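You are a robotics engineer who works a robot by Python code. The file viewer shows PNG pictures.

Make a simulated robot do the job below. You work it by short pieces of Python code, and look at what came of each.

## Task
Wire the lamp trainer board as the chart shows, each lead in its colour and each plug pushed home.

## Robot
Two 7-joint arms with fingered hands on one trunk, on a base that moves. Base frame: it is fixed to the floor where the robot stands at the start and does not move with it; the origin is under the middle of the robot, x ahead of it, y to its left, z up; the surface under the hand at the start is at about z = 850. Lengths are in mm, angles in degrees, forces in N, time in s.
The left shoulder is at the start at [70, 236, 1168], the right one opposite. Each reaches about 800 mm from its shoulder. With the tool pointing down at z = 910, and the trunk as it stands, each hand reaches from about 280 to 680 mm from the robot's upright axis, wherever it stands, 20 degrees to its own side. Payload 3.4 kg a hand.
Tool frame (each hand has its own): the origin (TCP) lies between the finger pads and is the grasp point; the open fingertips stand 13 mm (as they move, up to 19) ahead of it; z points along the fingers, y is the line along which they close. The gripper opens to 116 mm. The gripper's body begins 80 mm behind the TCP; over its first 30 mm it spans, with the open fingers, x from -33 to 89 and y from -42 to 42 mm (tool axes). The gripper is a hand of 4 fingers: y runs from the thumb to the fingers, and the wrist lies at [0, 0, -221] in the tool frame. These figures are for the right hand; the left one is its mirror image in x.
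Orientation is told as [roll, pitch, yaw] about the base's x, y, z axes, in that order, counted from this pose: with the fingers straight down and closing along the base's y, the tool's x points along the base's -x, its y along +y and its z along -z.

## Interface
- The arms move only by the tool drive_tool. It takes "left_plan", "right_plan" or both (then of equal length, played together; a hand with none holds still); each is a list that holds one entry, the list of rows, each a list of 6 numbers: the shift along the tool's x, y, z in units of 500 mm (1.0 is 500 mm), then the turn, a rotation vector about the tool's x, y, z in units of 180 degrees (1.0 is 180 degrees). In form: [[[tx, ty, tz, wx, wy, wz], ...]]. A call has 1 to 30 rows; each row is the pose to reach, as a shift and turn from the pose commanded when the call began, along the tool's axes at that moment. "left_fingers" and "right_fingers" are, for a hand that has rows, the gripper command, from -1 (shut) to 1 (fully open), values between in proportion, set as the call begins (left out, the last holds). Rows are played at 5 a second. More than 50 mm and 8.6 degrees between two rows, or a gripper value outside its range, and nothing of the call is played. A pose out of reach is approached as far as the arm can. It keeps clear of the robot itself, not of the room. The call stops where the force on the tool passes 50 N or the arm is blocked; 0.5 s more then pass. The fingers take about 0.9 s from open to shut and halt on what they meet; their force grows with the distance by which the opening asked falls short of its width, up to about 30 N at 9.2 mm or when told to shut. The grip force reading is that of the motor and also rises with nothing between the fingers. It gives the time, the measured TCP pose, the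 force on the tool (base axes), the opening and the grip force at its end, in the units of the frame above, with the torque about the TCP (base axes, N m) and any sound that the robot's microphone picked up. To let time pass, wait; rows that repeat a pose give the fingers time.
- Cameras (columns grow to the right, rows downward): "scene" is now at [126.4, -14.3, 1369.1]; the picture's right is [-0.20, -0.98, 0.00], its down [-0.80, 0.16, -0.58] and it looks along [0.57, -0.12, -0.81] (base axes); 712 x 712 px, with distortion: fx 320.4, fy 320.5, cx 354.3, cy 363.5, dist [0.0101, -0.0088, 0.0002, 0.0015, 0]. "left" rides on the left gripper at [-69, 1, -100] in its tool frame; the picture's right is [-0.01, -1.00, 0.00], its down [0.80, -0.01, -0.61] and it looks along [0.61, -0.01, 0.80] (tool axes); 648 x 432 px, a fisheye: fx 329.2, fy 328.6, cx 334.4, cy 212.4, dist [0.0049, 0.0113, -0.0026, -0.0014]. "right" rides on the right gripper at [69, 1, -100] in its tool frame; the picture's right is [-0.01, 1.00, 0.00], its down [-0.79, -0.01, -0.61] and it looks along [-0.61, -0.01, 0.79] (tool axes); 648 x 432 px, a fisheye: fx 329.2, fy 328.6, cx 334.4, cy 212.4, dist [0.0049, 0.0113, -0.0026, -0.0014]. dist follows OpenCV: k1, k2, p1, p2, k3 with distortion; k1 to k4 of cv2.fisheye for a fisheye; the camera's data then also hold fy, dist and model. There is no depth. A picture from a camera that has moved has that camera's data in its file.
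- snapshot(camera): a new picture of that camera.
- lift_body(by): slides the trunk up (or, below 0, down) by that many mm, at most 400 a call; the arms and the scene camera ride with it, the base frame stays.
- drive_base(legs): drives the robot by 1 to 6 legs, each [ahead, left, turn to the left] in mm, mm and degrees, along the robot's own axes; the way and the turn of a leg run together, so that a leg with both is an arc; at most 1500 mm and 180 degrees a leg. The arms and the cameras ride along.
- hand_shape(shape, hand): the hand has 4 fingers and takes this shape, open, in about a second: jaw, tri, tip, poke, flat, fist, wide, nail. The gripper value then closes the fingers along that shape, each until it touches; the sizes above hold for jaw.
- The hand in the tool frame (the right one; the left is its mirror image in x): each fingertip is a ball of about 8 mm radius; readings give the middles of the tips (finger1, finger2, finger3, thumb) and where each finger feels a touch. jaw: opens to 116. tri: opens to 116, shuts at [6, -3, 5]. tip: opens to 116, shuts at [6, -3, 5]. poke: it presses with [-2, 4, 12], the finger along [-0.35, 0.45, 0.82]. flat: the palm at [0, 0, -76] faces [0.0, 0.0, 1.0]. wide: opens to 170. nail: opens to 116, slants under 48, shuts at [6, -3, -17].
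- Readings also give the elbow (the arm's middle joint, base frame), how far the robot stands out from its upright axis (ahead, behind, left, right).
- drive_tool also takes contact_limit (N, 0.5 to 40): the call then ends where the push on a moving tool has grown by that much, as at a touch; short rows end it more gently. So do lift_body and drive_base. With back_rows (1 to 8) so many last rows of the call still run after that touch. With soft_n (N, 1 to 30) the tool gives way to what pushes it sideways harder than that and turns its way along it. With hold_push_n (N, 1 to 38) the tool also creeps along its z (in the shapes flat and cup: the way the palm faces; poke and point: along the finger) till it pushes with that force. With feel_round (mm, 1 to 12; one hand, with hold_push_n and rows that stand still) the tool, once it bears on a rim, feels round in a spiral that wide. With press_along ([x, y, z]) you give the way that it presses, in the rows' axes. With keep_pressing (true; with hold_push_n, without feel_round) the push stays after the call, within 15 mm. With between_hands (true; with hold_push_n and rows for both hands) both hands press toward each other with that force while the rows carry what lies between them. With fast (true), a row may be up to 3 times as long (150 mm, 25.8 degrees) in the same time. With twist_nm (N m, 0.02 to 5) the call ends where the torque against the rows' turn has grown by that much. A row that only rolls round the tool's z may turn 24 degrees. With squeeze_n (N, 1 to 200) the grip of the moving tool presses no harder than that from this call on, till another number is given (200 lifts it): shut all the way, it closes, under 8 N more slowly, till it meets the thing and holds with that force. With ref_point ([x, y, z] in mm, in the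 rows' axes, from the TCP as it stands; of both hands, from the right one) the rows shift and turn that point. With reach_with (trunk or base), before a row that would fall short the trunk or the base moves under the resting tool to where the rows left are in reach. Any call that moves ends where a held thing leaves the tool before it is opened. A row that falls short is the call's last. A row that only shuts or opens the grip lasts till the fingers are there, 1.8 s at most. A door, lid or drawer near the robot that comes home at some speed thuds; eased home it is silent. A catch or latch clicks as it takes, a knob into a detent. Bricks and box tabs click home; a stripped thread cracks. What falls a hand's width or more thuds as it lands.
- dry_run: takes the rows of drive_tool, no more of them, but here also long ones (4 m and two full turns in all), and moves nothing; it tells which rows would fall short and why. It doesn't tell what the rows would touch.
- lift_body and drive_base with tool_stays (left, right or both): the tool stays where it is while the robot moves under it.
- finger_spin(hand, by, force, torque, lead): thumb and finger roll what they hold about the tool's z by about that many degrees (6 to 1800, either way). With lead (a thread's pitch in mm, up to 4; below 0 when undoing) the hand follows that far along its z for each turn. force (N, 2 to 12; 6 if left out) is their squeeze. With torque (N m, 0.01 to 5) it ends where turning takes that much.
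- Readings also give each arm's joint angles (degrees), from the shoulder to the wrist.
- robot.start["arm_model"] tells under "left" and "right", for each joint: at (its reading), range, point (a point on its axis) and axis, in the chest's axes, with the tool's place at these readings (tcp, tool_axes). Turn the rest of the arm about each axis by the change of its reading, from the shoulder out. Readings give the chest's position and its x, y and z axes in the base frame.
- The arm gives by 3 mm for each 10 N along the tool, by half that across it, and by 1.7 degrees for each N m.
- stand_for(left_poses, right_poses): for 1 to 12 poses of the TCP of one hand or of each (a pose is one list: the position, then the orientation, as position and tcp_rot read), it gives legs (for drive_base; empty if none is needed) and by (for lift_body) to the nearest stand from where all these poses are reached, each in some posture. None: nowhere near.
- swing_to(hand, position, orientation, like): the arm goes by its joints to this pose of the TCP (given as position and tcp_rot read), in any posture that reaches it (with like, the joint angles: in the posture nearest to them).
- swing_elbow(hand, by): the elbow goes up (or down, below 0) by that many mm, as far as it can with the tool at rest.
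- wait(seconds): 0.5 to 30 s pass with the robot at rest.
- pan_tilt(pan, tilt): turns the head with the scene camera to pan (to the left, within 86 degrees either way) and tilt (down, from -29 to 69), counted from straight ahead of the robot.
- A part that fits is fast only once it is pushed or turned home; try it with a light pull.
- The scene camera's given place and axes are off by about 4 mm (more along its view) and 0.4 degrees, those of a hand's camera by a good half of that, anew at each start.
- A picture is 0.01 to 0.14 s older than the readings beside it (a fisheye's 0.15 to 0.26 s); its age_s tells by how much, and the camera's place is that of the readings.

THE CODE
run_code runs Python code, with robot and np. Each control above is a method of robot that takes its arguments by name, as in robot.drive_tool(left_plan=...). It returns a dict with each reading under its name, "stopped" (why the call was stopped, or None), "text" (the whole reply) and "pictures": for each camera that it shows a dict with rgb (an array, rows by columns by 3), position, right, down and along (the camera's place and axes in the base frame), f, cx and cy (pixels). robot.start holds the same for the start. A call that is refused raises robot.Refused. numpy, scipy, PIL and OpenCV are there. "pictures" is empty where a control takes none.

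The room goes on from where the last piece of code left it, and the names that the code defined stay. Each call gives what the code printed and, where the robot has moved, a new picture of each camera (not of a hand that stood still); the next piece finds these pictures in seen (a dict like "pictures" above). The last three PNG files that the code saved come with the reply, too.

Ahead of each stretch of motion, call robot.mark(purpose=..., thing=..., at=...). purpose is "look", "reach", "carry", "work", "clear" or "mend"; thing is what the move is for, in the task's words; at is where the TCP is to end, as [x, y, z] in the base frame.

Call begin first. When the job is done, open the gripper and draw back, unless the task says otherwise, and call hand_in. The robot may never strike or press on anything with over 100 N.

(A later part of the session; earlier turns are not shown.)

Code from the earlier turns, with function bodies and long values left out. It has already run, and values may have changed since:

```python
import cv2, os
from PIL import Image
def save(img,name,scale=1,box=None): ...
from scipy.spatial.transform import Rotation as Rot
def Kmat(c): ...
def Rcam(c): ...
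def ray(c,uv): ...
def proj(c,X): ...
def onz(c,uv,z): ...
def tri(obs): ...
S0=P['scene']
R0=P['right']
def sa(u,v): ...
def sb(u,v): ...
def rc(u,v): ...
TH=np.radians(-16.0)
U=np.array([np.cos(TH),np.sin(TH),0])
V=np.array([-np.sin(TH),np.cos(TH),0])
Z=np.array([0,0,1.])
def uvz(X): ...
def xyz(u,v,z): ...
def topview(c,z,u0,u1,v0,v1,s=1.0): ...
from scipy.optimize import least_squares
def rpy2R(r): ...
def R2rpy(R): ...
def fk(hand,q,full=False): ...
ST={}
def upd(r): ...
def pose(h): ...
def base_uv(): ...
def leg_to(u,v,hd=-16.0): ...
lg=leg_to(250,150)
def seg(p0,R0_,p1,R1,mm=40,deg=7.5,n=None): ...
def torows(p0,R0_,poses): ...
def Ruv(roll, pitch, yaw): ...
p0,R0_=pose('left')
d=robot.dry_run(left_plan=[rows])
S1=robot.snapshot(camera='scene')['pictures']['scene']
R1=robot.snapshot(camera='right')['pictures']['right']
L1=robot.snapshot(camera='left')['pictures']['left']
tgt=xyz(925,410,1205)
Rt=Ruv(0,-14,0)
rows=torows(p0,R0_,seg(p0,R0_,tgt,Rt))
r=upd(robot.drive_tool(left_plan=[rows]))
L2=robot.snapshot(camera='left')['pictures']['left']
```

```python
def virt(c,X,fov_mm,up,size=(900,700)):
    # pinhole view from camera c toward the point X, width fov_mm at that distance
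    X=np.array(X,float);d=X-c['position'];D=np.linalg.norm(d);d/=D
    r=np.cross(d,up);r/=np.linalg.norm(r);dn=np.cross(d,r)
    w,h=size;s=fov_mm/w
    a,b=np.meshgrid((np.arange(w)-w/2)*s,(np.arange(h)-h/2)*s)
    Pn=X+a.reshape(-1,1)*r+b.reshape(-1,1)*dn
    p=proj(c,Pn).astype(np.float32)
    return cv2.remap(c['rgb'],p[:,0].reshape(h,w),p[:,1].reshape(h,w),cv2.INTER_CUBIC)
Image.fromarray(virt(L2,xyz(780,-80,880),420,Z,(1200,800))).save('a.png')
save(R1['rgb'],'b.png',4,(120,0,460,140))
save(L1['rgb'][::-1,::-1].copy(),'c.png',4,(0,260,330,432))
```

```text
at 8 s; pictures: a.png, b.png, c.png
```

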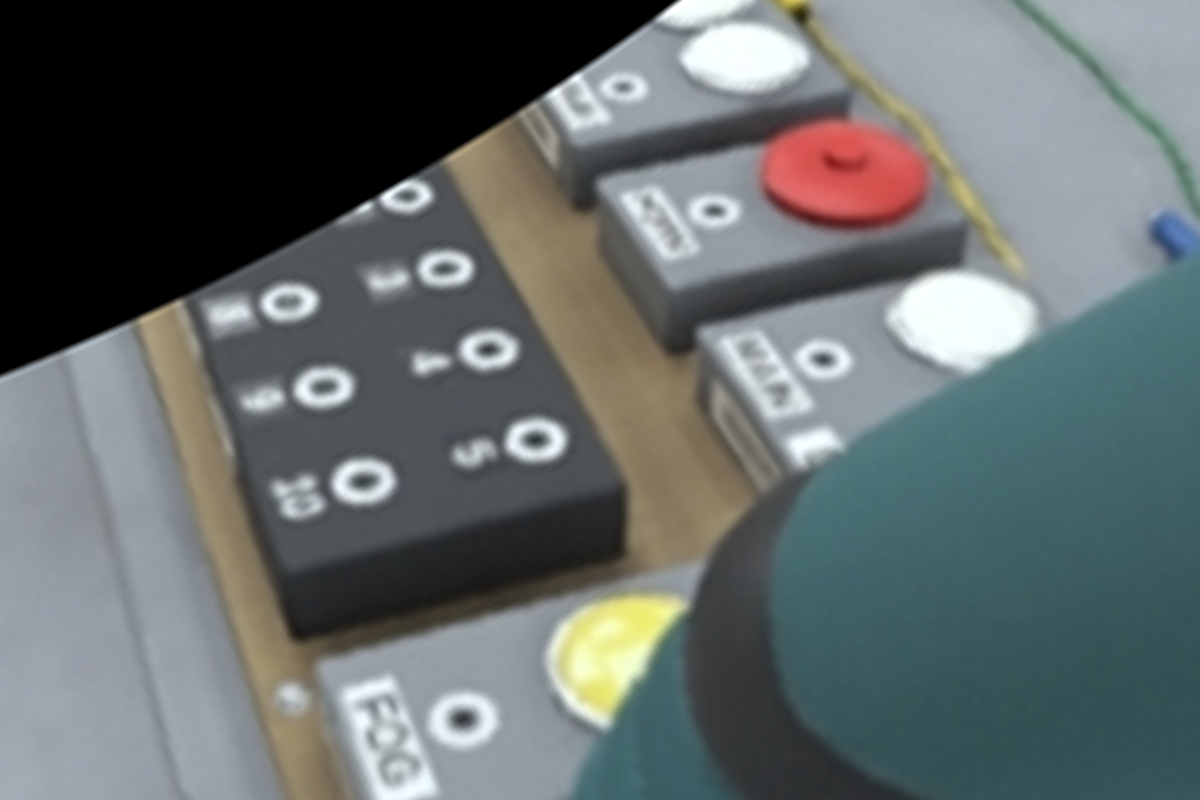

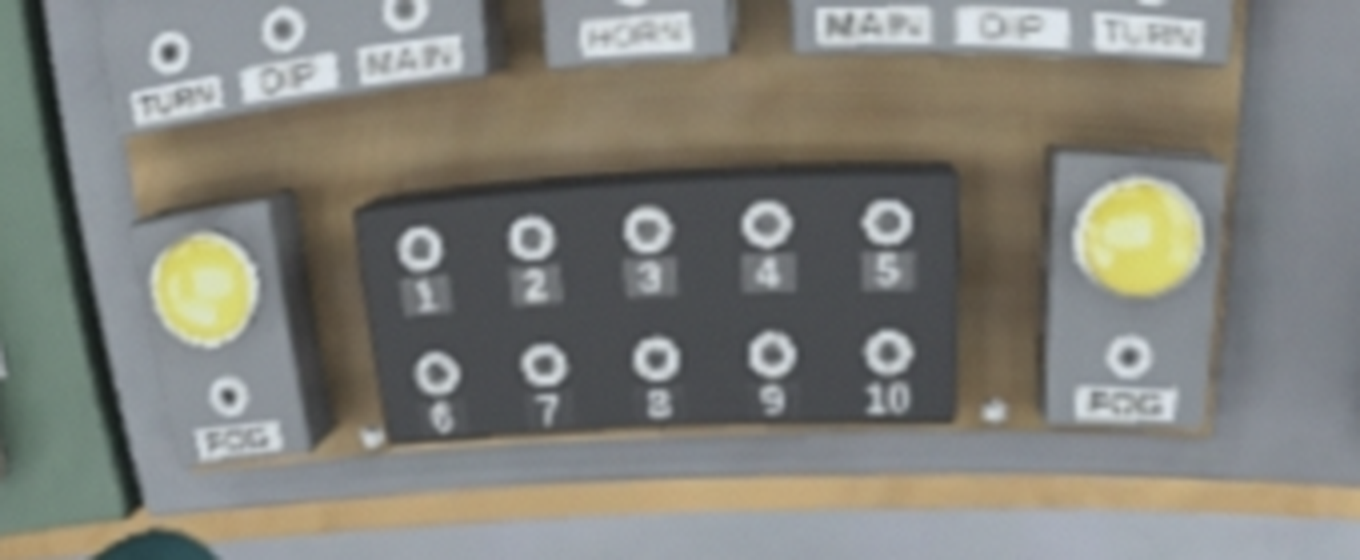

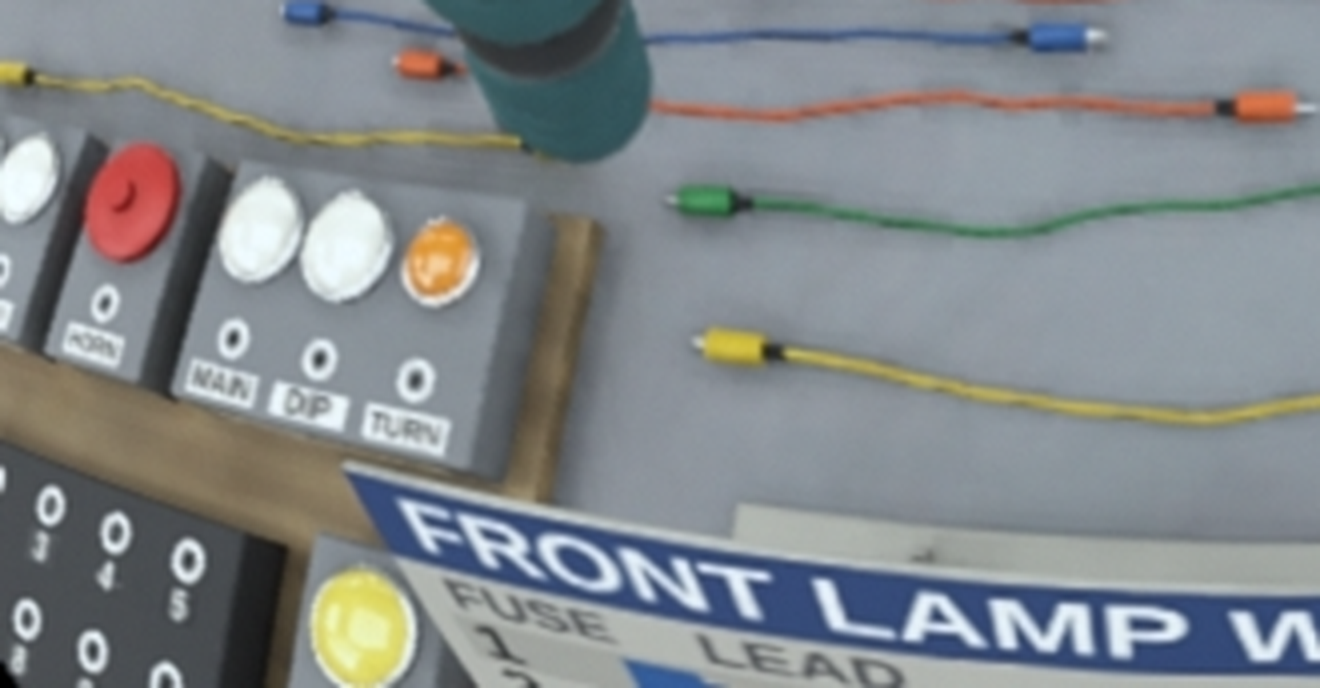

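```python
robot.mark(purpose='reach',thing='plug',at=[float(x) for x in pose('right')[0]])
r=upd(robot.hand_shape(shape='tip',hand='right'));print(r['text'])
s=robot.snapshot(camera='scene')['pictures']['scene']
save(s['rgb'],'a.png',4,(340,0,560,220))
```

```text
clock: 9.0
left_position: [1000.1, 139.5, 1207.5]
left_tcp_rot: [0.3, -13.9, -16.0]
left_wrist_force: [-0.5, 0.6, 0.0]
left_ft_torque: [-0.05, 0.02, -0.02]
left_gripper_width: 115.8
left_grasp_force: 0.0
left_shape: jaw
left_fingertips: [[-19.1, 65.9, 5.3], [19.0, 65.3, 4.5], [19.1, -65.4, 5.1], [-19.3, -66.1, 4.9]]
left_joint angles: [97.2, 29.0, -85.1, 50.1, -95.9, 87.3, -68.9]
left_elbow: [688.8, 314.8, 1368.5]
right_position: [738.3, -274.4, 1357.8]
right_tcp_rot: [-0.1, 0.2, -16.1]
right_wrist_force: [0.0, -0.9, -0.6]
right_ft_torque: [-0.03, 0.01, 0.0]
right_gripper_width: 115.9
right_grasp_force: 0.0
right_shape: tip
right_fingertips: [[19.3, 66.3, 4.1], [-18.0, 66.2, 4.5], [-18.9, -65.6, 4.9], [18.7, -65.9, 4.5]]
right_joint angles: [115.4, 30.6, -84.7, 64.6, -77.1, 115.4, 127.9]
right_elbow: [470.8, -350.6, 1445.8]
trunk travel left (down, up): [-842.0, 98.0]
robot x, y, heading: [282.7, 71.0, -16.2]
stands out: [732.0, 263.0, 406.0, 418.0]
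chest position: [288.4, 69.7, 1336.9]
chest axes: [[0.9609, -0.277, -0.0036], [0.277, 0.9609, -0.0001], [0.0035, -0.0009, 1.0]]
head pan, tilt: [-11.6, 54.2]
at 9 s; pictures: scene, a.png
```

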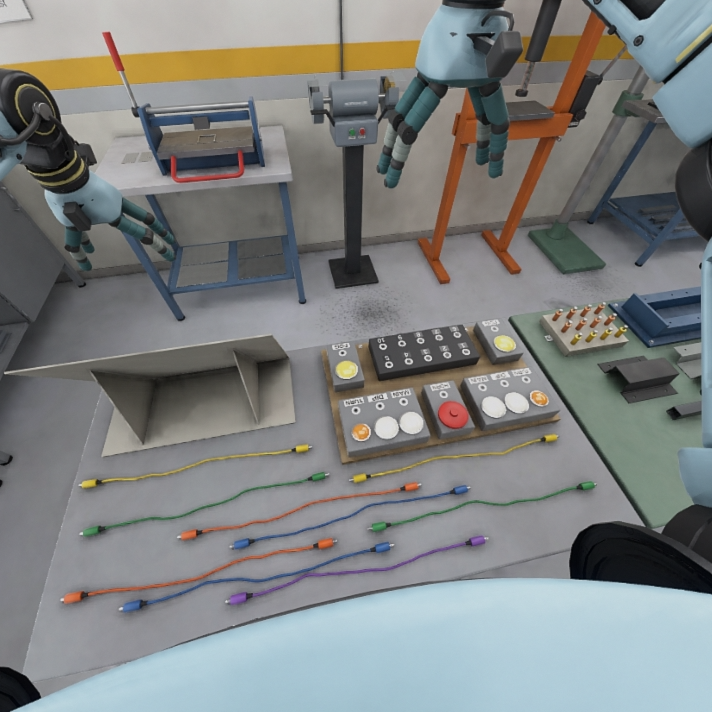

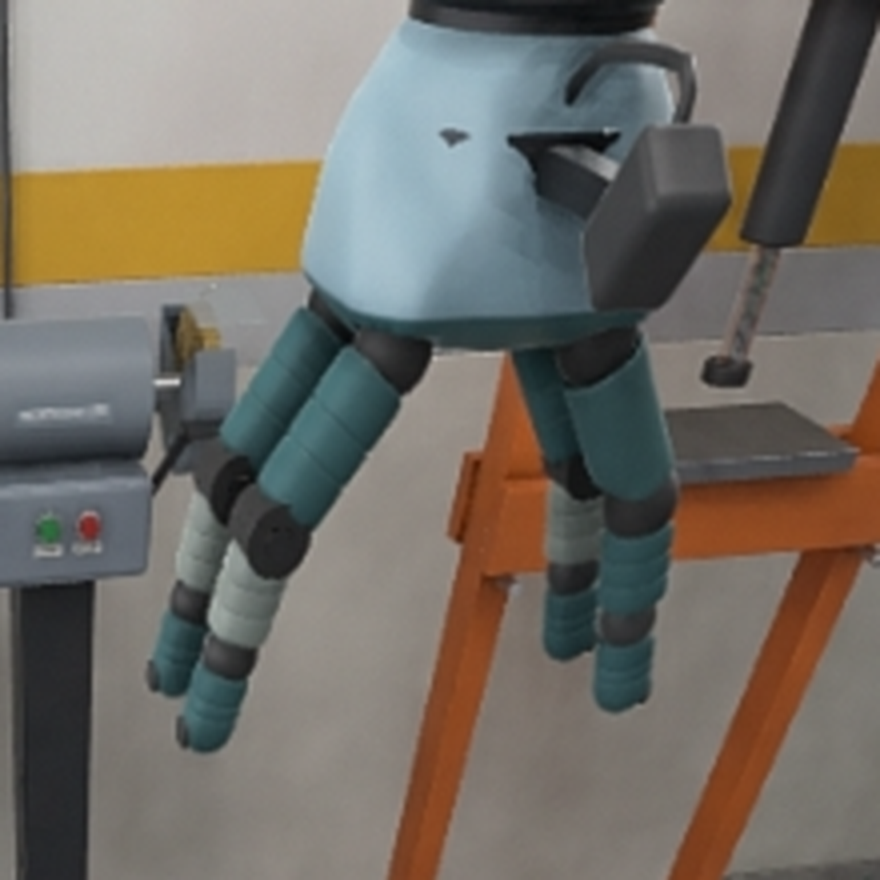

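```python
robot.mark(purpose='look',thing='lamp trainer board',at=[float(x) for x in xyz(925,120,1080)])
r=upd(robot.drive_base(legs=[leg_to(250,-140)]));print(r['stopped'],base_uv())
r=upd(robot.lift_body(by=-125));print(r['stopped'],uvz(pose('left')[0]),uvz(pose('right')[0]))
L3=robot.snapshot(camera='left')['pictures']['left'];S3=robot.snapshot(camera='scene')['pictures']['scene'];R3=robot.snapshot(camera='right')['pictures']['right']
Image.fromarray(virt(L3,xyz(740,-110,880),520,Z,(1300,700))).save('a.png')
```

```text
None (np.float64(253.07951190256563), np.float64(-136.32274445285773), -15.7)
None [ 920.2  125.5 1083.1] [ 783.8 -344.1 1233.4]
at 14 s; pictures: scene, right, left, a.png
```

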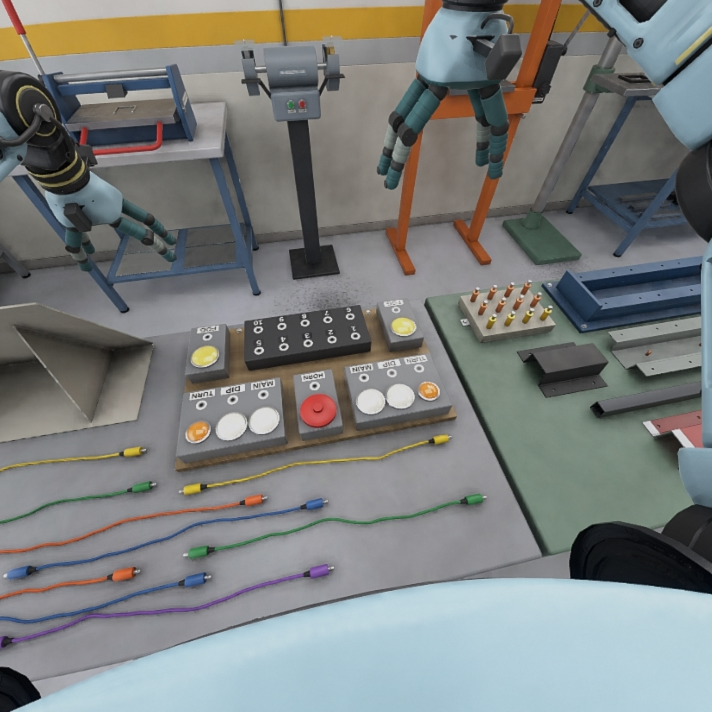

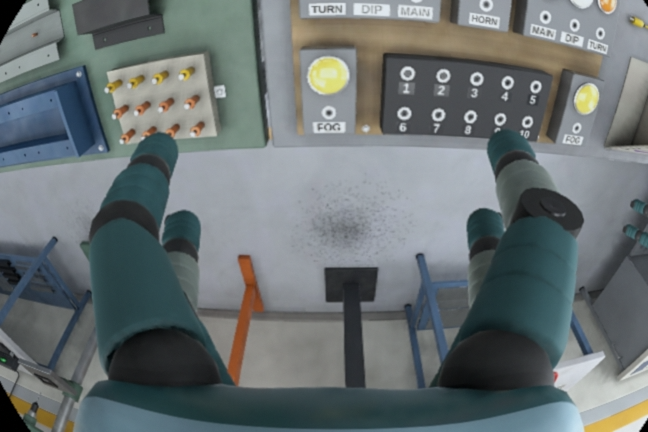

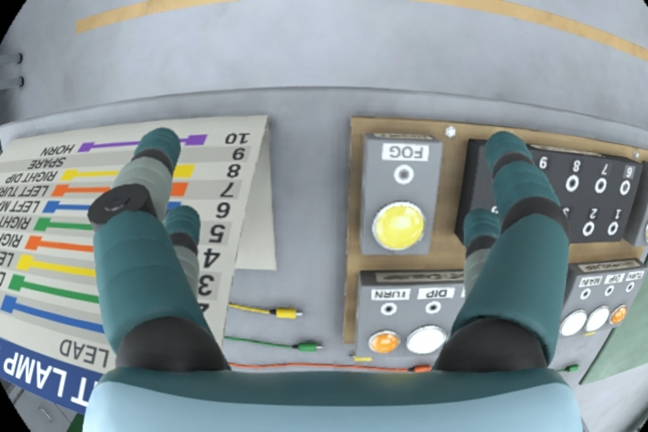

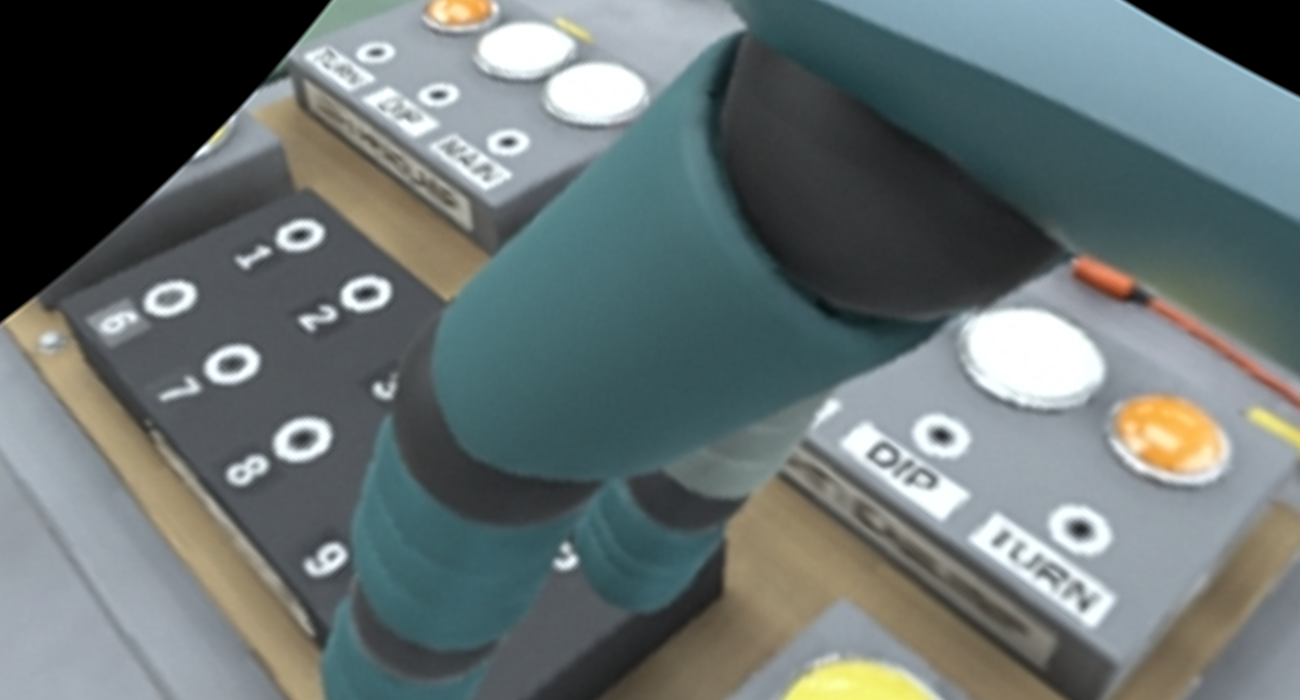

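```python
def planeview(c,O,ex,ey,w,h,s):
    a,b=np.meshgrid(np.arange(int(w*s))/s,np.arange(int(h*s))/s)
    X=O+a.reshape(-1,1)*ex+b.reshape(-1,1)*ey
    p=proj(c,X).astype(np.float32)
    return cv2.remap(c['rgb'],p[:,0].reshape(a.shape),p[:,1].reshape(a.shape),cv2.INTER_CUBIC)
a=planeview(L3,xyz(742,-400,915),V,-Z,220,70,5);b=planeview(L3,xyz(742,-110,915),V,-Z,220,70,5)
Image.fromarray(np.vstack([a,b])).save('a.png')
```

```text
at 14 s; pictures: a.png
```

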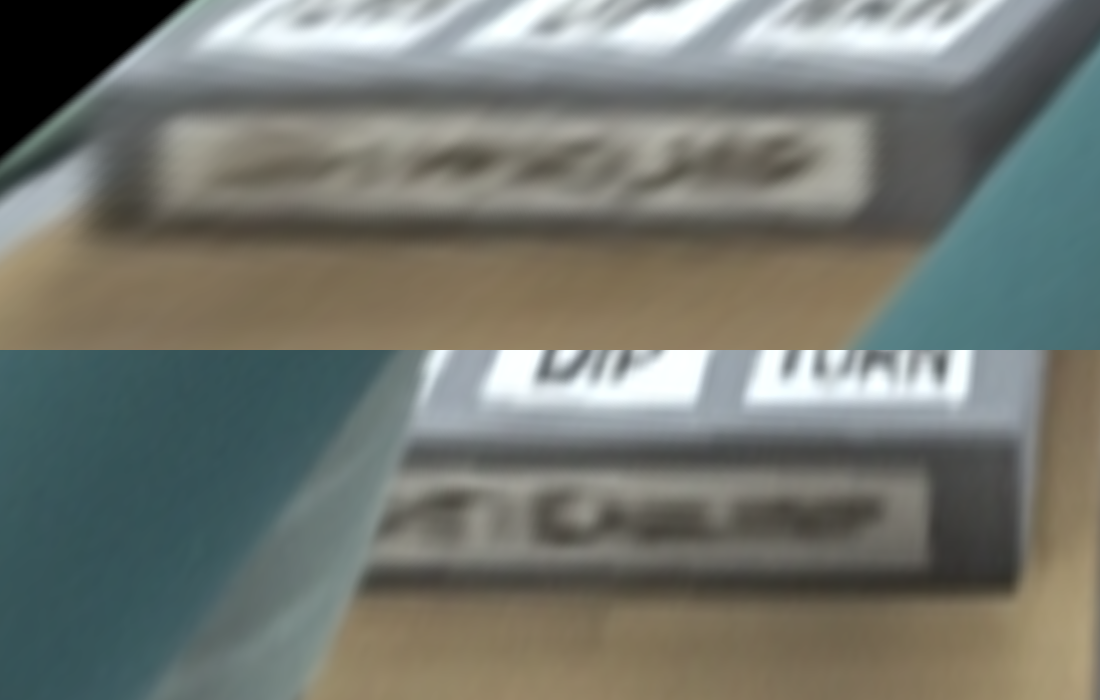

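```python
def gval(w): return float(np.clip(w/58-1,-1,1))
def pad(a,n): return a+[a[-1]]*(n-len(a))
def both(lp,rp,lf=None,rf=None,dry=False,**kw):
    a={}
    for h,ps,f in (('left',lp,lf),('right',rp,rf)):
        if ps is not None:
            p,R=pose(h);a[h+'_plan']=[torows(p,R,ps)]
            if f is not None and not dry: a[h+'_fingers']=f
    if dry: return robot.dry_run(**a)['text']
    return upd(robot.drive_tool(**a,**kw))
pl,Rl=pose('left');pr,Rr=pose('right')
tl=xyz(850,5,965);tr=xyz(620,-340,1080)
lp=seg(pl,Rl,tl,Ruv(0,0,0),n=6);rp=seg(pr,Rr,tr,Ruv(0,0,0),n=6)
print(both(lp,rp,dry=True))
```

```text
every row is in reach
left fingertips at the last pose, as now bent (base frame): [[854.0, -171.0, 960.0], [818.0, -161.0, 960.0], [781.0, -287.0, 960.0], [818.0, -298.0, 960.0]]
right fingertips at the last pose, as now bent (base frame): [[500.0, -429.0, 1075.0], [537.0, -440.0, 1075.0], [501.0, -567.0, 1075.0], [464.0, -556.0, 1075.0]]
at 14 s; pictures: scene
```

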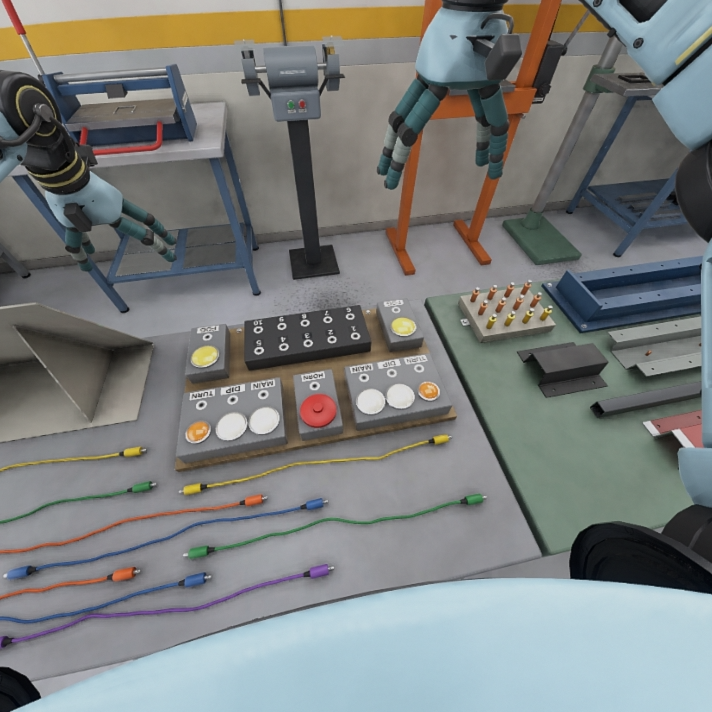

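```python
robot.mark(purpose='look',thing='lamp trainer board',at=[float(x) for x in tl])
r=both(lp,rp,rf=gval(34));print(r['text'])
L4=robot.snapshot(camera='left')['pictures']['left'];S4=robot.snapshot(camera='scene')['pictures']['scene'];R4=robot.snapshot(camera='right')['pictures']['right']
a=planeview(L4,xyz(742,-400,915),V,-Z,220,70,5);b=planeview(L4,xyz(742,-110,915),V,-Z,220,70,5)
Image.fromarray(np.vstack([a,b])).save('a.png')
```

```text
clock: 16.6
left_position: [817.7, -230.7, 964.5]
left_tcp_rot: [0.0, -0.2, -16.0]
left_wrist_force: [-0.5, -0.3, 0.6]
left_ft_torque: [-0.01, 0.01, 0.03]
left_gripper_width: 115.8
left_grasp_force: 0.0
left_shape: jaw
left_fingertips: [[-19.1, 65.9, 5.3], [19.0, 65.3, 4.5], [19.1, -65.4, 5.1], [-19.3, -66.1, 4.9]]
left_joint angles: [86.7, 20.7, -88.2, 58.6, -93.2, 88.6, -52.2]
left_elbow: [612.5, -0.8, 1194.3]
right_position: [499.9, -498.1, 1079.0]
right_tcp_rot: [-0.1, 0.1, -15.9]
right_wrist_force: [-0.1, 0.4, 0.6]
right_ft_torque: [-0.01, -0.04, 0.01]
right_gripper_width: 33.6
right_grasp_force: 0.1
right_shape: tip
right_fingertips: [[19.1, 24.7, 3.6], [-20.0, 24.6, 4.4], [-18.7, -25.4, 4.2], [19.2, -25.4, 4.8]]
right_joint angles: [117.5, 62.0, -100.8, 127.6, -71.7, 93.1, 154.8]
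right_elbow: [277.4, -706.1, 1274.9]
left joints allow a turn about the tool's z of: [110.0, -220.0]
right joints allow a turn about the tool's z of: [20.0, -330.0]
trunk travel left (down, up): [-718.0, 222.0]
robot x, y, heading: [205.7, -200.9, -15.7]
stands out: [692.0, 263.0, 371.0, 530.0]
chest position: [207.2, -204.6, 1210.1]
chest axes: [[0.9616, -0.2745, -0.003], [0.2745, 0.9616, 0.0005], [0.0027, -0.0013, 1.0]]
head pan, tilt: [-11.6, 54.2]
at 17 s; pictures: scene, right, left, a.png
```

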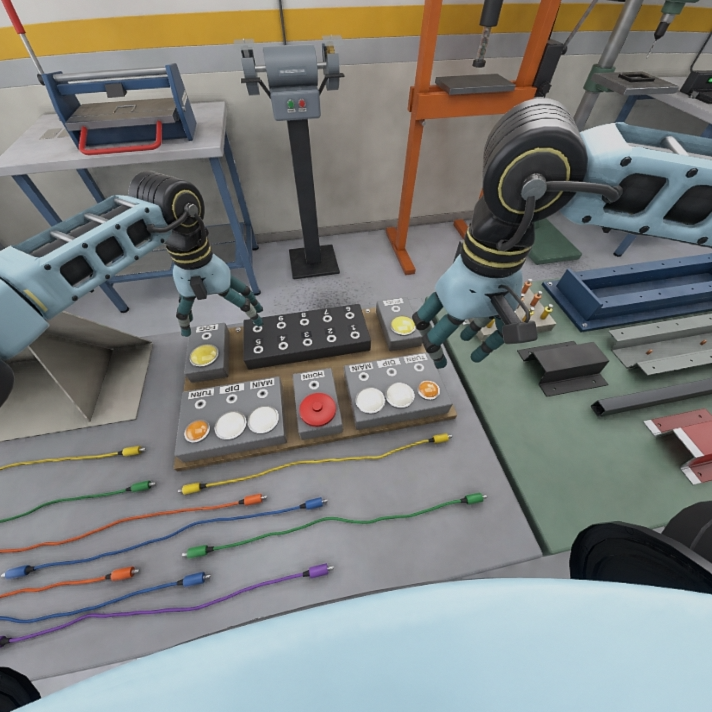

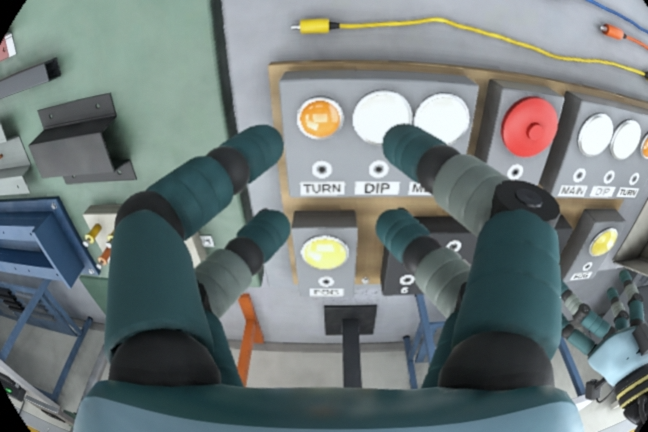

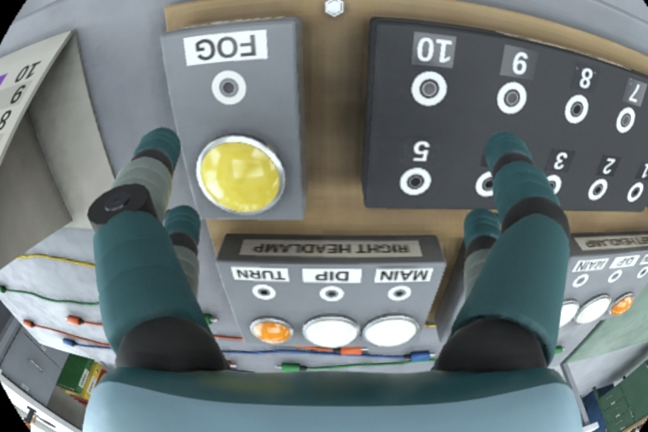

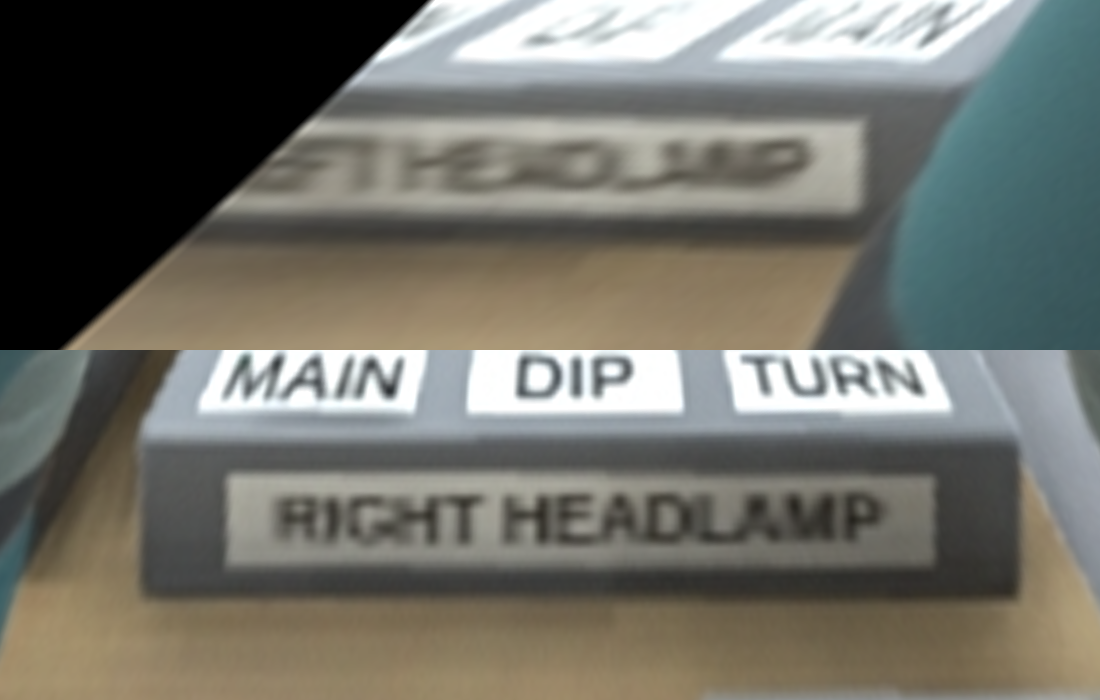

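```python
SOCK={}
for i in range(5):
    SOCK[str(i+1)]=np.array([821,-254+52*i,890.]);SOCK[str(i+6)]=np.array([885,-254+52*i,890.])
for n,v in zip(['RTURN','RDIP','RMAIN','HORN','LMAIN','LDIP','LTURN'],[60,4,-52,-149,-246,-302,-358]): SOCK[n]=np.array([711,v,891.])
SOCK['RFOG']=np.array([881,60,890.]);SOCK['LFOG']=np.array([881,-358,890.])
def patch(c,P3,half=20,s=4):
    return planeview(c,xyz(P3[0]+half,P3[1]+half,P3[2]),-V,-U,2*half,2*half,s)
def ringfind(c,P3,half=20,s=4):
    g=patch(c,P3,half,s).astype(np.float32).min(2)
    k=int(13*s);yy,xx=np.mgrid[-k:k+1,-k:k+1];rr=np.hypot(xx,yy)/s
    T=cv2.GaussianBlur(((rr>5.2)&(rr<10)).astype(np.float32),(0,0),s*0.8)
    m=cv2.matchTemplate(g,T,cv2.TM_CCOEFF_NORMED);_,mx,_,(x,y)=cv2.minMaxLoc(m)
    if 0<x<m.shape[1]-1 and 0<y<m.shape[0]-1:
        dx=(m[y,x-1]-m[y,x+1])/(2*(m[y,x-1]-2*m[y,x]+m[y,x+1]));dy=(m[y-1,x]-m[y+1,x])/(2*(m[y-1,x]-2*m[y,x]+m[y+1,x]))
    else: return None,0
    X=xyz(P3[0]+half-(y+dy+k)/s,P3[1]+half-(x+dx+k)/s,P3[2])
    return proj(c,X)[0],mx
PICS={'S0':S0,'S1':S1,'S3':S3,'S4':S4,'R0':R0,'R1':R1,'R3':R3,'R4':R4,'L1':L1,'L2':L2,'L3':L3,'L4':L4}
OBS=[]
for pn,c in PICS.items():
    out=[]
    for n,P3 in SOCK.items():
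        uv=proj(c,xyz(*P3))[0];H,W=c['rgb'].shape[:2]
        if not(10<uv[0]<W-10 and 10<uv[1]<H-10) or (xyz(*P3)-c['position'])@c['along']<0: continue
        q,sc=ringfind(c,P3,half=22)
        if sc>0.72: OBS.append((pn,n,q));out.append((n,round(sc,2),np.round(uvz(onz(c,q,P3[2]))[:2]-P3[:2],1).tolist()))
    print(pn,out)
save(L4['rgb'],'a.png',5,(380,50,560,210))
save(R4['rgb'],'b.png',8,(270,0,390,60))
```

```text
S0 [('1', 0.93, [-0.7, 5.1]), ('6', 0.93, [-6.3, 5.4]), ('2', 0.93, [-0.5, 3.8]), ('7', 0.92, [-6.0, 3.9]), ('3', 0.94, [-0.4, 2.4]), ('8', 0.91, [-6.0, 2.5]), ('4', 0.93, [-0.4, 1.1]), ('9', 0.92, [-5.7, 1.5]), ('5', 0.93, [-0.1, 0.3]), ('10', 0.9, [-5.4, 0.4]), ('RTURN', 0.91, [2.4, 1.0]), ('RDIP', 0.89, [2.1, 1.0]), ('RMAIN', 0.86, [1.8, 1.1]), ('HORN', 0.9, [1.5, 1.6]), ('LMAIN', 0.95, [0.9, 2.3]), ('LDIP', 0.94, [1.2, 2.4]), ('LTURN', 0.96, [0.8, 3.0]), ('RFOG', 0.8, [-1.1, 0.9]), ('LFOG', 0.88, [-3.1, 2.9])]
S1 [('1', 0.93, [-5.2, 7.1]), ('2', 0.93, [-4.8, 5.6]), ('3', 0.95, [-4.8, 4.3]), ('4', 0.96, [-4.5, 2.6]), ('5', 0.97, [-4.4, 1.3]), ('RTURN', 0.89, [-2.0, 1.7]), ('RDIP', 0.9, [-2.1, 1.9]), ('RMAIN', 0.93, [-2.2, 2.3]), ('HORN', 0.94, [-2.4, 3.2]), ('LMAIN', 0.94, [-2.7, 4.1]), ('LDIP', 0.95, [-2.9, 4.6]), ('LTURN', 0.93, [-2.9, 5.2]), ('RFOG', 0.91, [-5.5, 1.7]), ('LFOG', 0.92, [-7.2, 5.2])]
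S3 [('2', 0.97, [-1.8, 8.2]), ('7', 0.97, [-6.8, 8.2]), ('3', 0.97, [-1.6, 7.2]), ('8', 0.97, [-6.7, 7.2]), ('4', 0.98, [-1.6, 6.2]), ('9', 0.97, [-6.5, 6.2]), ('5', 0.97, [-1.2, 5.3]), ('10', 0.97, [-6.5, 5.2]), ('RTURN', 0.9, [0.6, 6.4]), ('RDIP', 0.89, [0.4, 6.3]), ('RMAIN', 0.9, [0.2, 6.1]), ('HORN', 0.89, [-0.1, 6.1]), ('LMAIN', 0.91, [-0.4, 6.5]), ('LDIP', 0.96, [-0.5, 6.4]), ('LTURN', 0.96, [-0.6, 6.5]), ('RFOG', 0.91, [-1.7, 6.4]), ('LFOG', 0.96, [-3.7, 6.7])]
S4 [('2', 0.98, [-1.7, 8.4]), ('7', 0.96, [-6.8, 8.4]), ('3', 0.97, [-1.5, 7.3]), ('8', 0.97, [-6.7, 7.4]), ('4', 0.97, [-1.2, 6.3]), ('9', 0.97, [-6.3, 6.2]), ('5', 0.98, [-1.0, 5.4]), ('10', 0.89, [-6.6, 5.5]), ('RTURN', 0.93, [0.6, 6.6]), ('RDIP', 0.91, [0.6, 6.4]), ('RMAIN', 0.9, [0.4, 6.3]), ('HORN', 0.89, [0.1, 6.4]), ('LMAIN', 0.91, [-0.2, 6.5]), ('LDIP', 0.96, [-0.4, 6.6]), ('LTURN', 0.96, [-0.6, 6.6]), ('RFOG', 0.92, [-1.6, 6.7]), ('LFOG', 0.96, [-3.7, 6.8])]
R0 [('2', 0.96, [-0.3, -0.3]), ('3', 0.96, [-0.4, -1.1]), ('8', 0.94, [-5.0, -0.8]), ('4', 0.95, [-0.6, -1.6]), ('9', 0.94, [-5.0, -1.3]), ('5', 0.95, [-0.5, -2.2]), ('10', 0.94, [-5.1, -2.2]), ('RTURN', 0.89, [-0.1, -0.3]), ('RDIP', 0.91, [0.0, -0.9]), ('RMAIN', 0.89, [0.2, -1.4]), ('HORN', 0.9, [0.4, -1.9]), ('LMAIN', 0.74, [-0.2, -2.2]), ('LDIP', 0.96, [0.8, -2.9]), ('LTURN', 0.96, [0.8, -3.4]), ('RFOG', 0.87, [-1.5, 0.1])]
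R1 [('1', 0.95, [-4.4, 1.8]), ('2', 0.96, [-4.3, 0.7]), ('3', 0.95, [-4.4, -0.4]), ('4', 0.96, [-4.7, -1.6]), ('5', 0.96, [-4.7, -2.6]), ('LTURN', 0.93, [-1.8, -1.1]), ('RFOG', 0.95, [-5.9, -2.0]), ('LFOG', 0.91, [-5.0, -1.3])]
R3 [('2', 0.97, [-6.3, 8.5]), ('3', 0.98, [-6.4, 8.1]), ('4', 0.97, [-6.6, 7.5]), ('5', 0.97, [-6.6, 7.2]), ('RTURN', 0.92, [-5.8, 8.5]), ('RDIP', 0.89, [-5.7, 7.8]), ('RMAIN', 0.88, [-5.6, 7.3]), ('LFOG', 0.9, [-6.6, 5.2])]
R4 [('6', 0.94, [-1.1, 8.6]), ('HORN', 0.8, [0.8, 7.3]), ('LDIP', 0.82, [2.0, 3.7]), ('LTURN', 0.85, [2.2, 2.4]), ('LFOG', 0.84, [3.7, 2.7])]
L1 [('3', 0.95, [-4.7, -7.2]), ('4', 0.96, [-4.6, -8.1]), ('RTURN', 0.94, [-2.3, -6.6]), ('RDIP', 0.92, [-2.4, -6.7]), ('RMAIN', 0.92, [-2.4, -6.8]), ('HORN', 0.92, [-2.7, -6.7])]
L2 []
L3 []
L4 []
at 17 s; pictures: a.png, b.png
```

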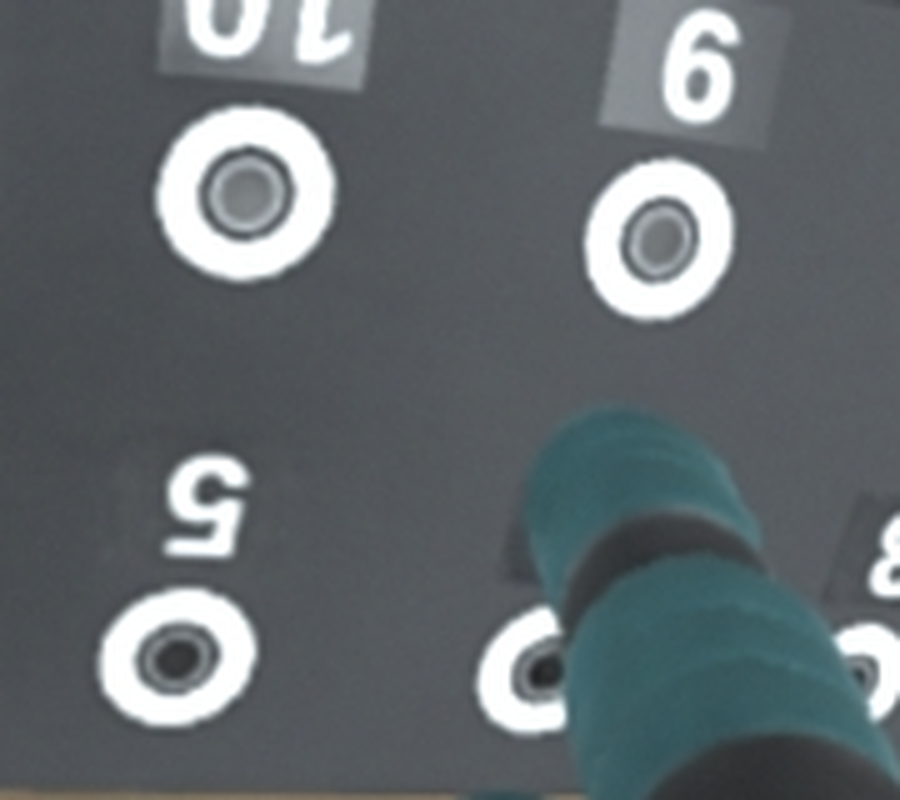

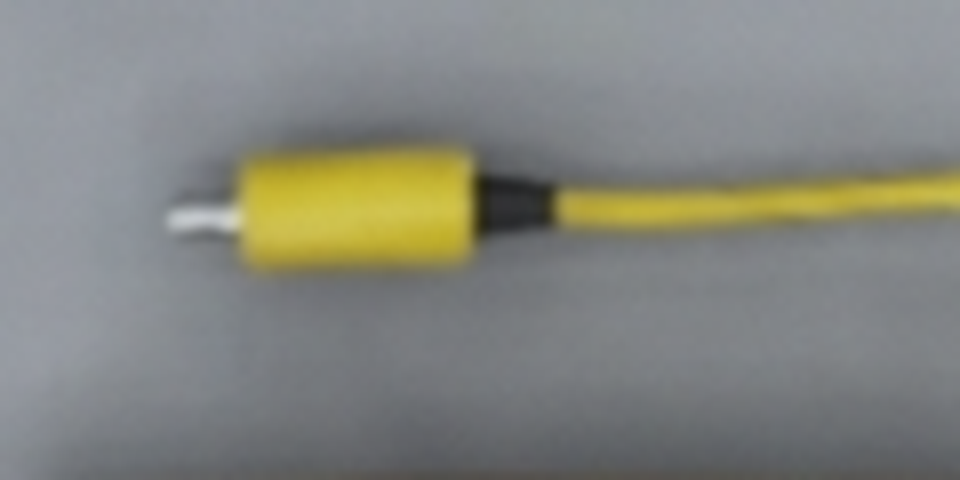

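```python
def collect(pics,half=32,thr=0.75,verbose=True):
    O=[]
    for pn,c in pics.items():
        out=[]
        for n,P3 in SOCK.items():
            uv=proj(c,xyz(*P3))[0];H,W=c['rgb'].shape[:2]
            if not(8<uv[0]<W-8 and 8<uv[1]<H-8) or (xyz(*P3)-c['position'])@c['along']<0: continue
            q,sc=ringfind(c,P3,half=half)
            if sc>thr and 7<q[0]<W-7 and 7<q[1]<H-7: O.append((pn,n,q));out.append((n,round(sc,2),np.round(uvz(onz(c,q,P3[2]))[:2]-P3[:2],1).tolist()))
        if verbose: print(pn,out)
    return O
OBS=collect(PICS,verbose=False)
_=collect({k:PICS[k] for k in('L1','L2','L3','L4','R4')})
```

```text
L1 [('3', 0.95, [-4.7, -7.2]), ('8', 0.96, [-9.5, -7.3]), ('4', 0.96, [-4.6, -8.1]), ('5', 0.97, [-4.5, -9.0]), ('RTURN', 0.94, [-2.3, -6.6]), ('RDIP', 0.92, [-2.4, -6.7]), ('RMAIN', 0.92, [-2.4, -6.8]), ('HORN', 0.92, [-2.7, -6.7])]
L2 [('3', 0.93, [-9.6, -10.1]), ('8', 0.94, [-14.2, -10.5]), ('4', 0.94, [-9.7, -10.8]), ('9', 0.95, [-14.1, -11.2]), ('5', 0.95, [-9.5, -11.4]), ('10', 0.95, [-14.1, -12.0]), ('RMAIN', 0.91, [-7.3, -9.1]), ('HORN', 0.9, [-7.3, -9.2]), ('LMAIN', 0.88, [-7.4, -9.1]), ('RFOG', 0.91, [-10.2, -10.3])]
L3 [('1', 0.97, [-11.9, -3.8]), ('6', 0.97, [-16.1, -4.0]), ('2', 0.97, [-11.8, -4.0]), ('7', 0.98, [-16.0, -4.3]), ('8', 0.98, [-15.9, -4.5]), ('RTURN', 0.91, [-9.7, -2.2]), ('RDIP', 0.91, [-9.7, -2.7]), ('LMAIN', 0.91, [-10.3, -5.0]), ('LDIP', 0.9, [-10.7, -5.8]), ('LTURN', 0.9, [-10.6, -6.4]), ('RFOG', 0.98, [-11.5, -2.8])]
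L4 [('1', 0.95, [-12.6, -7.1]), ('2', 0.96, [-12.5, -5.8]), ('7', 0.96, [-15.0, -6.2]), ('8', 0.96, [-14.9, -4.8]), ('9', 0.95, [-14.9, -3.5]), ('5', 0.97, [-12.2, -2.2]), ('10', 0.94, [-14.8, -2.3]), ('RTURN', 0.9, [-12.5, 2.9]), ('RDIP', 0.92, [-12.6, 1.1]), ('RMAIN', 0.91, [-12.8, -0.8]), ('LMAIN', 0.93, [-13.5, -7.4]), ('LDIP', 0.89, [-13.6, -9.6]), ('RFOG', 0.95, [-10.7, 3.2])]
R4 [('6', 0.94, [-1.1, 8.6]), ('2', 0.79, [1.8, 9.0]), ('RTURN', 0.94, [0.4, 12.2]), ('RDIP', 0.95, [0.6, 10.8]), ('RMAIN', 0.9, [1.0, 9.4]), ('HORN', 0.8, [0.8, 7.3]), ('LDIP', 0.82, [2.0, 3.7]), ('LTURN', 0.85, [2.2, 2.4]), ('RFOG', 0.88, [1.8, 13.2]), ('LFOG', 0.84, [3.7, 2.7])]
at 17 s; pictures: none, as the robot has not moved
```

```python
STAND={'S0':0,'R0':0,'S1':1,'R1':1,'L1':1,'L2':1,'S3':2,'S4':2,'R3':2,'R4':2,'L3':2,'L4':2}
names=list(SOCK)
def corrected(c,m,st=None):
    c2=dict(c);R=Rcam(c);p=c['position']+R@m[:3];R=R@Rot.from_rotvec(np.radians(m[3:6])).as_matrix()
    if st is not None:
        Q=Rot.from_euler('z',st[2],degrees=True).as_matrix();C=xyz(780,-150,0);p=C+Q@(p-C)+xyz(st[0],st[1],0);R=Q@R
    c2['position']=p;c2['right'],c2['down'],c2['along']=R.T
    return c2
def ba(OBS,PICS,STAND,refstand=2,sst=5.0,perpic=0.5,verbose=True):
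    ns=max(STAND.values())+1;pn_=list(PICS);npic=len(pn_)
    def unpack(x):
        S=x[:57].reshape(19,3);M=x[57:75].reshape(3,6);T=x[75:75+3*ns].reshape(ns,3);Pp=x[75+3*ns:].reshape(npic,6);return S,M,T,Pp
    idx={p:[(names.index(n),q) for pn,n,q in OBS if pn==p] for p in pn_}
    def res(x):
        S,M,T,Pp=unpack(x);out=[]
        for k,p in enumerate(pn_):
            if not idx[p]: continue
            c=corrected(PICS[p],M['SRL'.index(p[0])]+Pp[k],T[STAND[p]])
            X=np.array([xyz(*S[i]) for i,_ in idx[p]]);out.append(((proj(c,X)-np.array([q for _,q in idx[p]]))/0.25).ravel())
        out.append((M/np.array([[3,3,5,.4,.4,.4],[2.3,2.3,2.3,.25,.25,.25],[2.3,2.3,2.3,.25,.25,.25]])).ravel())
        w=np.tile([sst,sst,sst/10],(ns,1)).astype(float);w[refstand]=0.01
        out.append((T/w).ravel());out.append((Pp/(perpic*np.array([1,1,1,.1,.1,.1]))).ravel())
        return np.concatenate(out)
    x0=np.r_[np.array([SOCK[n] for n in names]).ravel(),np.zeros(18+3*ns+6*npic)]
    f=least_squares(res,x0,loss='soft_l1');S,M,T,Pp=unpack(f.x)
    if verbose:
        with np.printoptions(precision=2):
            print('cost',f.cost,len(OBS));print('mount',M);print('stands',T)
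            for k,p in enumerate(pn_): print(p,Pp[k])
            for n,s in zip(names,S): print(n,s)
    return S,M,T,Pp
Sx,Mx,Tx,Px=ba(OBS,PICS,STAND)
```

```text
cost 19.616163181534482 170
mount [[ 0.95 -0.46  1.98  0.23  0.24 -0.23]
 [ 3.07 -0.25  1.58 -0.01 -0.2  -0.04]
 [ 1.62  0.92  0.95 -0.23  0.08 -0.11]]
stands [[ 1.    0.03 -0.02]
 [-1.09  0.2   0.  ]
 [ 0.   -0.    0.  ]]
S0 [-0.09  0.15 -0.02 -0.02 -0.01  0.01]
S1 [ 0.1  -0.18  0.25  0.02  0.01 -0.  ]
S3 [-0.03  0.   -0.08 -0.   -0.   -0.  ]
S4 [ 0.03  0.02 -0.11  0.    0.01 -0.01]
R0 [-0.11  0.14  0.02 -0.02 -0.   -0.01]
R1 [ 0.11 -0.25 -0.79  0.06  0.01 -0.  ]
R3 [-0.46  0.01  0.12 -0.01 -0.02 -0.04]
R4 [ 0.84  0.07  0.47 -0.02  0.01  0.08]
L1 [ 0.24  0.09 -0.12  0.    0.02  0.02]
L2 [-0.3  -0.3   0.17  0.01 -0.03 -0.02]
L3 [-0.17 -0.03 -0.31  0.01  0.01 -0.02]
L4 [ 0.31  0.27  0.31 -0.05 -0.01  0.01]
1 [ 812.98 -246.91  900.97]
6 [ 870.87 -246.93  900.76]
2 [ 812.92 -196.97  900.84]
7 [ 870.81 -197.01  900.82]
3 [ 812.9  -147.08  900.75]
8 [ 870.74 -147.07  900.66]
4 [812.77 -97.21 900.68]
9 [870.68 -97.11 900.65]
5 [812.76 -47.2  900.64]
10 [870.56 -47.18 900.54]
RTURN [706.84  57.61 900.58]
RDIP [706.93   2.68 900.64]
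RMAIN [707.02 -52.23 900.76]
HORN [ 706.96 -147.12  900.96]
LMAIN [ 707.15 -242.16  900.96]
LDIP [ 707.31 -297.1   901.2 ]
LTURN [ 707.42 -352.1   901.26]
RFOG [870.43  57.62 900.42]
LFOG [ 870.98 -351.91  901.05]
at 17 s; pictures: none, as the robot has not moved
```

```python
for n,s in zip(names,Sx): SOCK[n]=s.copy()
MOUNT={'scene':Mx[0],'right':Mx[1],'left':Mx[2]}
def snap(cam):
    c=robot.snapshot(camera=cam)['pictures'][cam];return corrected(c,MOUNT[cam])
CP={p:corrected(PICS[p],Mx['SRL'.index(p[0])]+Px[k],Tx[STAND[p]]) for k,p in enumerate(PICS)}
PL={'yA_L':(675,632),'yA_R':(661,191),'gA_L':(580,604),'gA_R':(594,165),'oA_L':(537,420),'oA_R':(535,-20),'bA_L':(502,323),'bA_R':(510,-118),
'oB_L':(477,610),'oB_R':(470,168),'bB_L':(444,508),'bB_R':(442,64),'p_L':(419,329),'p_R':(417,-112),'yB_L':(573,80),'yB_R':(574,-360),'gB_L':(478,63),'gB_R':(466,-376)}
HUE={'y':(20,35),'g':(50,85),'o':(0,16),'b':(100,118),'p':(125,150)}
def cmask(img,col,smin=90):
    h=cv2.cvtColor(img,cv2.COLOR_RGB2HSV);a,b=HUE[col]
    return ((h[...,0]>=a)&(h[...,0]<=b)&(h[...,1]>smin)&(h[...,2]>40)).astype(np.uint8)
def plugblob(c,name,uv,z,half=36,s=4):
    im=patch(c,(uv[0],uv[1],z),half,s);m=cmask(im,name[0]);k=cv2.getStructuringElement(cv2.MORPH_ELLIPSE,(9*s+1,9*s+1))
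    m=cv2.morphologyEx(m,cv2.MORPH_OPEN,k);n,lab,st,ce=cv2.connectedComponentsWithStats(m)
    if n<2: return None
    i=1+np.argmin(np.linalg.norm(ce[1:]-half*s,axis=1))
    return np.array([uv[0]+half-ce[i,1]/s,uv[1]+half-ce[i,0]/s,z]),st[i,4]/s/s
PLG={}
for n,uv in PL.items():
    obs=[];tag=[]
    for p,c in CP.items():
        X=xyz(uv[0],uv[1],860);q=proj(c,X)[0];H,W=c['rgb'].shape[:2]
        if not(15<q[0]<W-15 and 15<q[1]<H-15) or (X-c['position'])@c['along']<0: continue
        b=plugblob(c,n,uv,858)
        if b is None or not 330<b[1]<900: continue
        obs.append((c,proj(c,xyz(*b[0]))[0]));tag.append(p)
    while len(obs)>2:
        X,e=tri(obs)
        if max(e)<0.8: break
        i=int(np.argmax(e));obs.pop(i);tag.pop(i)
    X,e=tri(obs);PLG[n]=uvz(X);print(n,uvz(X),tag,np.round(e,1))
Image.fromarray(topview(CP['S1'],858,370,740,-440,690,1.4)).save('a.png')
```

```text
yA_L [673.  620.8 856. ] ['S1', 'L1'] [0.2 0.2]
yA_R [660.6 187.4 858.1] ['S0', 'S1', 'S3', 'S4', 'R0', 'L1', 'L3'] [0.1 0.2 0.2 0.3 0.5 0.5 0.5]
Traceback (most recent call last):
  File "code17", line 32, in <module>
    X,e=tri(obs);PLG[n]=uvz(X);print(n,uvz(X),tag,np.round(e,1))
        ~~~^^^^^
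  File "code2", line 31, in tri
    X=np.linalg.solve(A,b)
numpy.linalg.LinAlgError: Singular matrix
at 17 s; pictures: none, as the robot has not moved
```

```python
for n in ['gA_R','oA_R','bA_R','p_R','yB_R']:
    for p in ('S1','S3','R0','L1'):
        c=CP[p];q=proj(c,xyz(*PL[n],858))[0].round().astype(int)
        if 0<=q[0]<c['rgb'].shape[1] and 0<=q[1]<c['rgb'].shape[0]: print(n,p,cv2.cvtColor(c['rgb'],cv2.COLOR_RGB2HSV)[q[1],q[0]],plugblob(c,n,PL[n],858))
Image.fromarray(topview(CP['S1'],858,370,740,-440,690,1.4)).save('a.png')
```

```text
gA_R S1 [ 67 120 142] (array([593.4, 160.8, 858. ]), np.float64(290.5625))
gA_R S3 [ 67 120 134] (array([593.4, 160.8, 858. ]), np.float64(324.1875))
gA_R R0 [ 69 130 147] (array([593.8, 161.3, 858. ]), np.float64(303.125))
gA_R L1 [ 69 128 147] (array([594. , 160.3, 858. ]), np.float64(331.9375))
oA_R S1 [  9 180 207] (array([535.7, -22.3, 858. ]), np.float64(430.1875))
oA_R S3 [  9 179 204] (array([536., -21., 858.]), np.float64(418.9375))
oA_R R0 [ 10 188 208] (array([536.3, -21.1, 858. ]), np.float64(387.9375))
oA_R L1 [  8 158 210] (array([535.9, -23.5, 858. ]), np.float64(435.3125))
bA_R S1 [108 145 148] (array([ 510.3, -118.6,  858. ]), np.float64(359.6875))
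bA_R S3 [108 144 158] (array([ 510.6, -117.5,  858. ]), np.float64(356.6875))
bA_R L1 [109 136 175] (array([ 510.4, -119.3,  858. ]), np.float64(429.9375))
p_R S1 [136 117 157] (array([ 418.6, -113.5,  858. ]), np.float64(323.4375))
p_R S3 [136 121 162] (array([ 418.8, -112. ,  858. ]), np.float64(319.0))
p_R L1 [94 67 91] None
yB_R S1 [ 25 190 192] (array([ 575.7, -358.8,  858. ]), np.float64(465.0625))
yB_R S3 [ 25 190 185] (array([ 576.1, -357.9,  858. ]), np.float64(450.25))
yB_R R0 [ 26 190 203] (array([ 576.2, -358.6,  858. ]), np.float64(419.875))
yB_R L1 [ 26 148 193] (array([ 576.1, -360.5,  858. ]), np.float64(438.1875))
at 17 s; pictures: a.png
```

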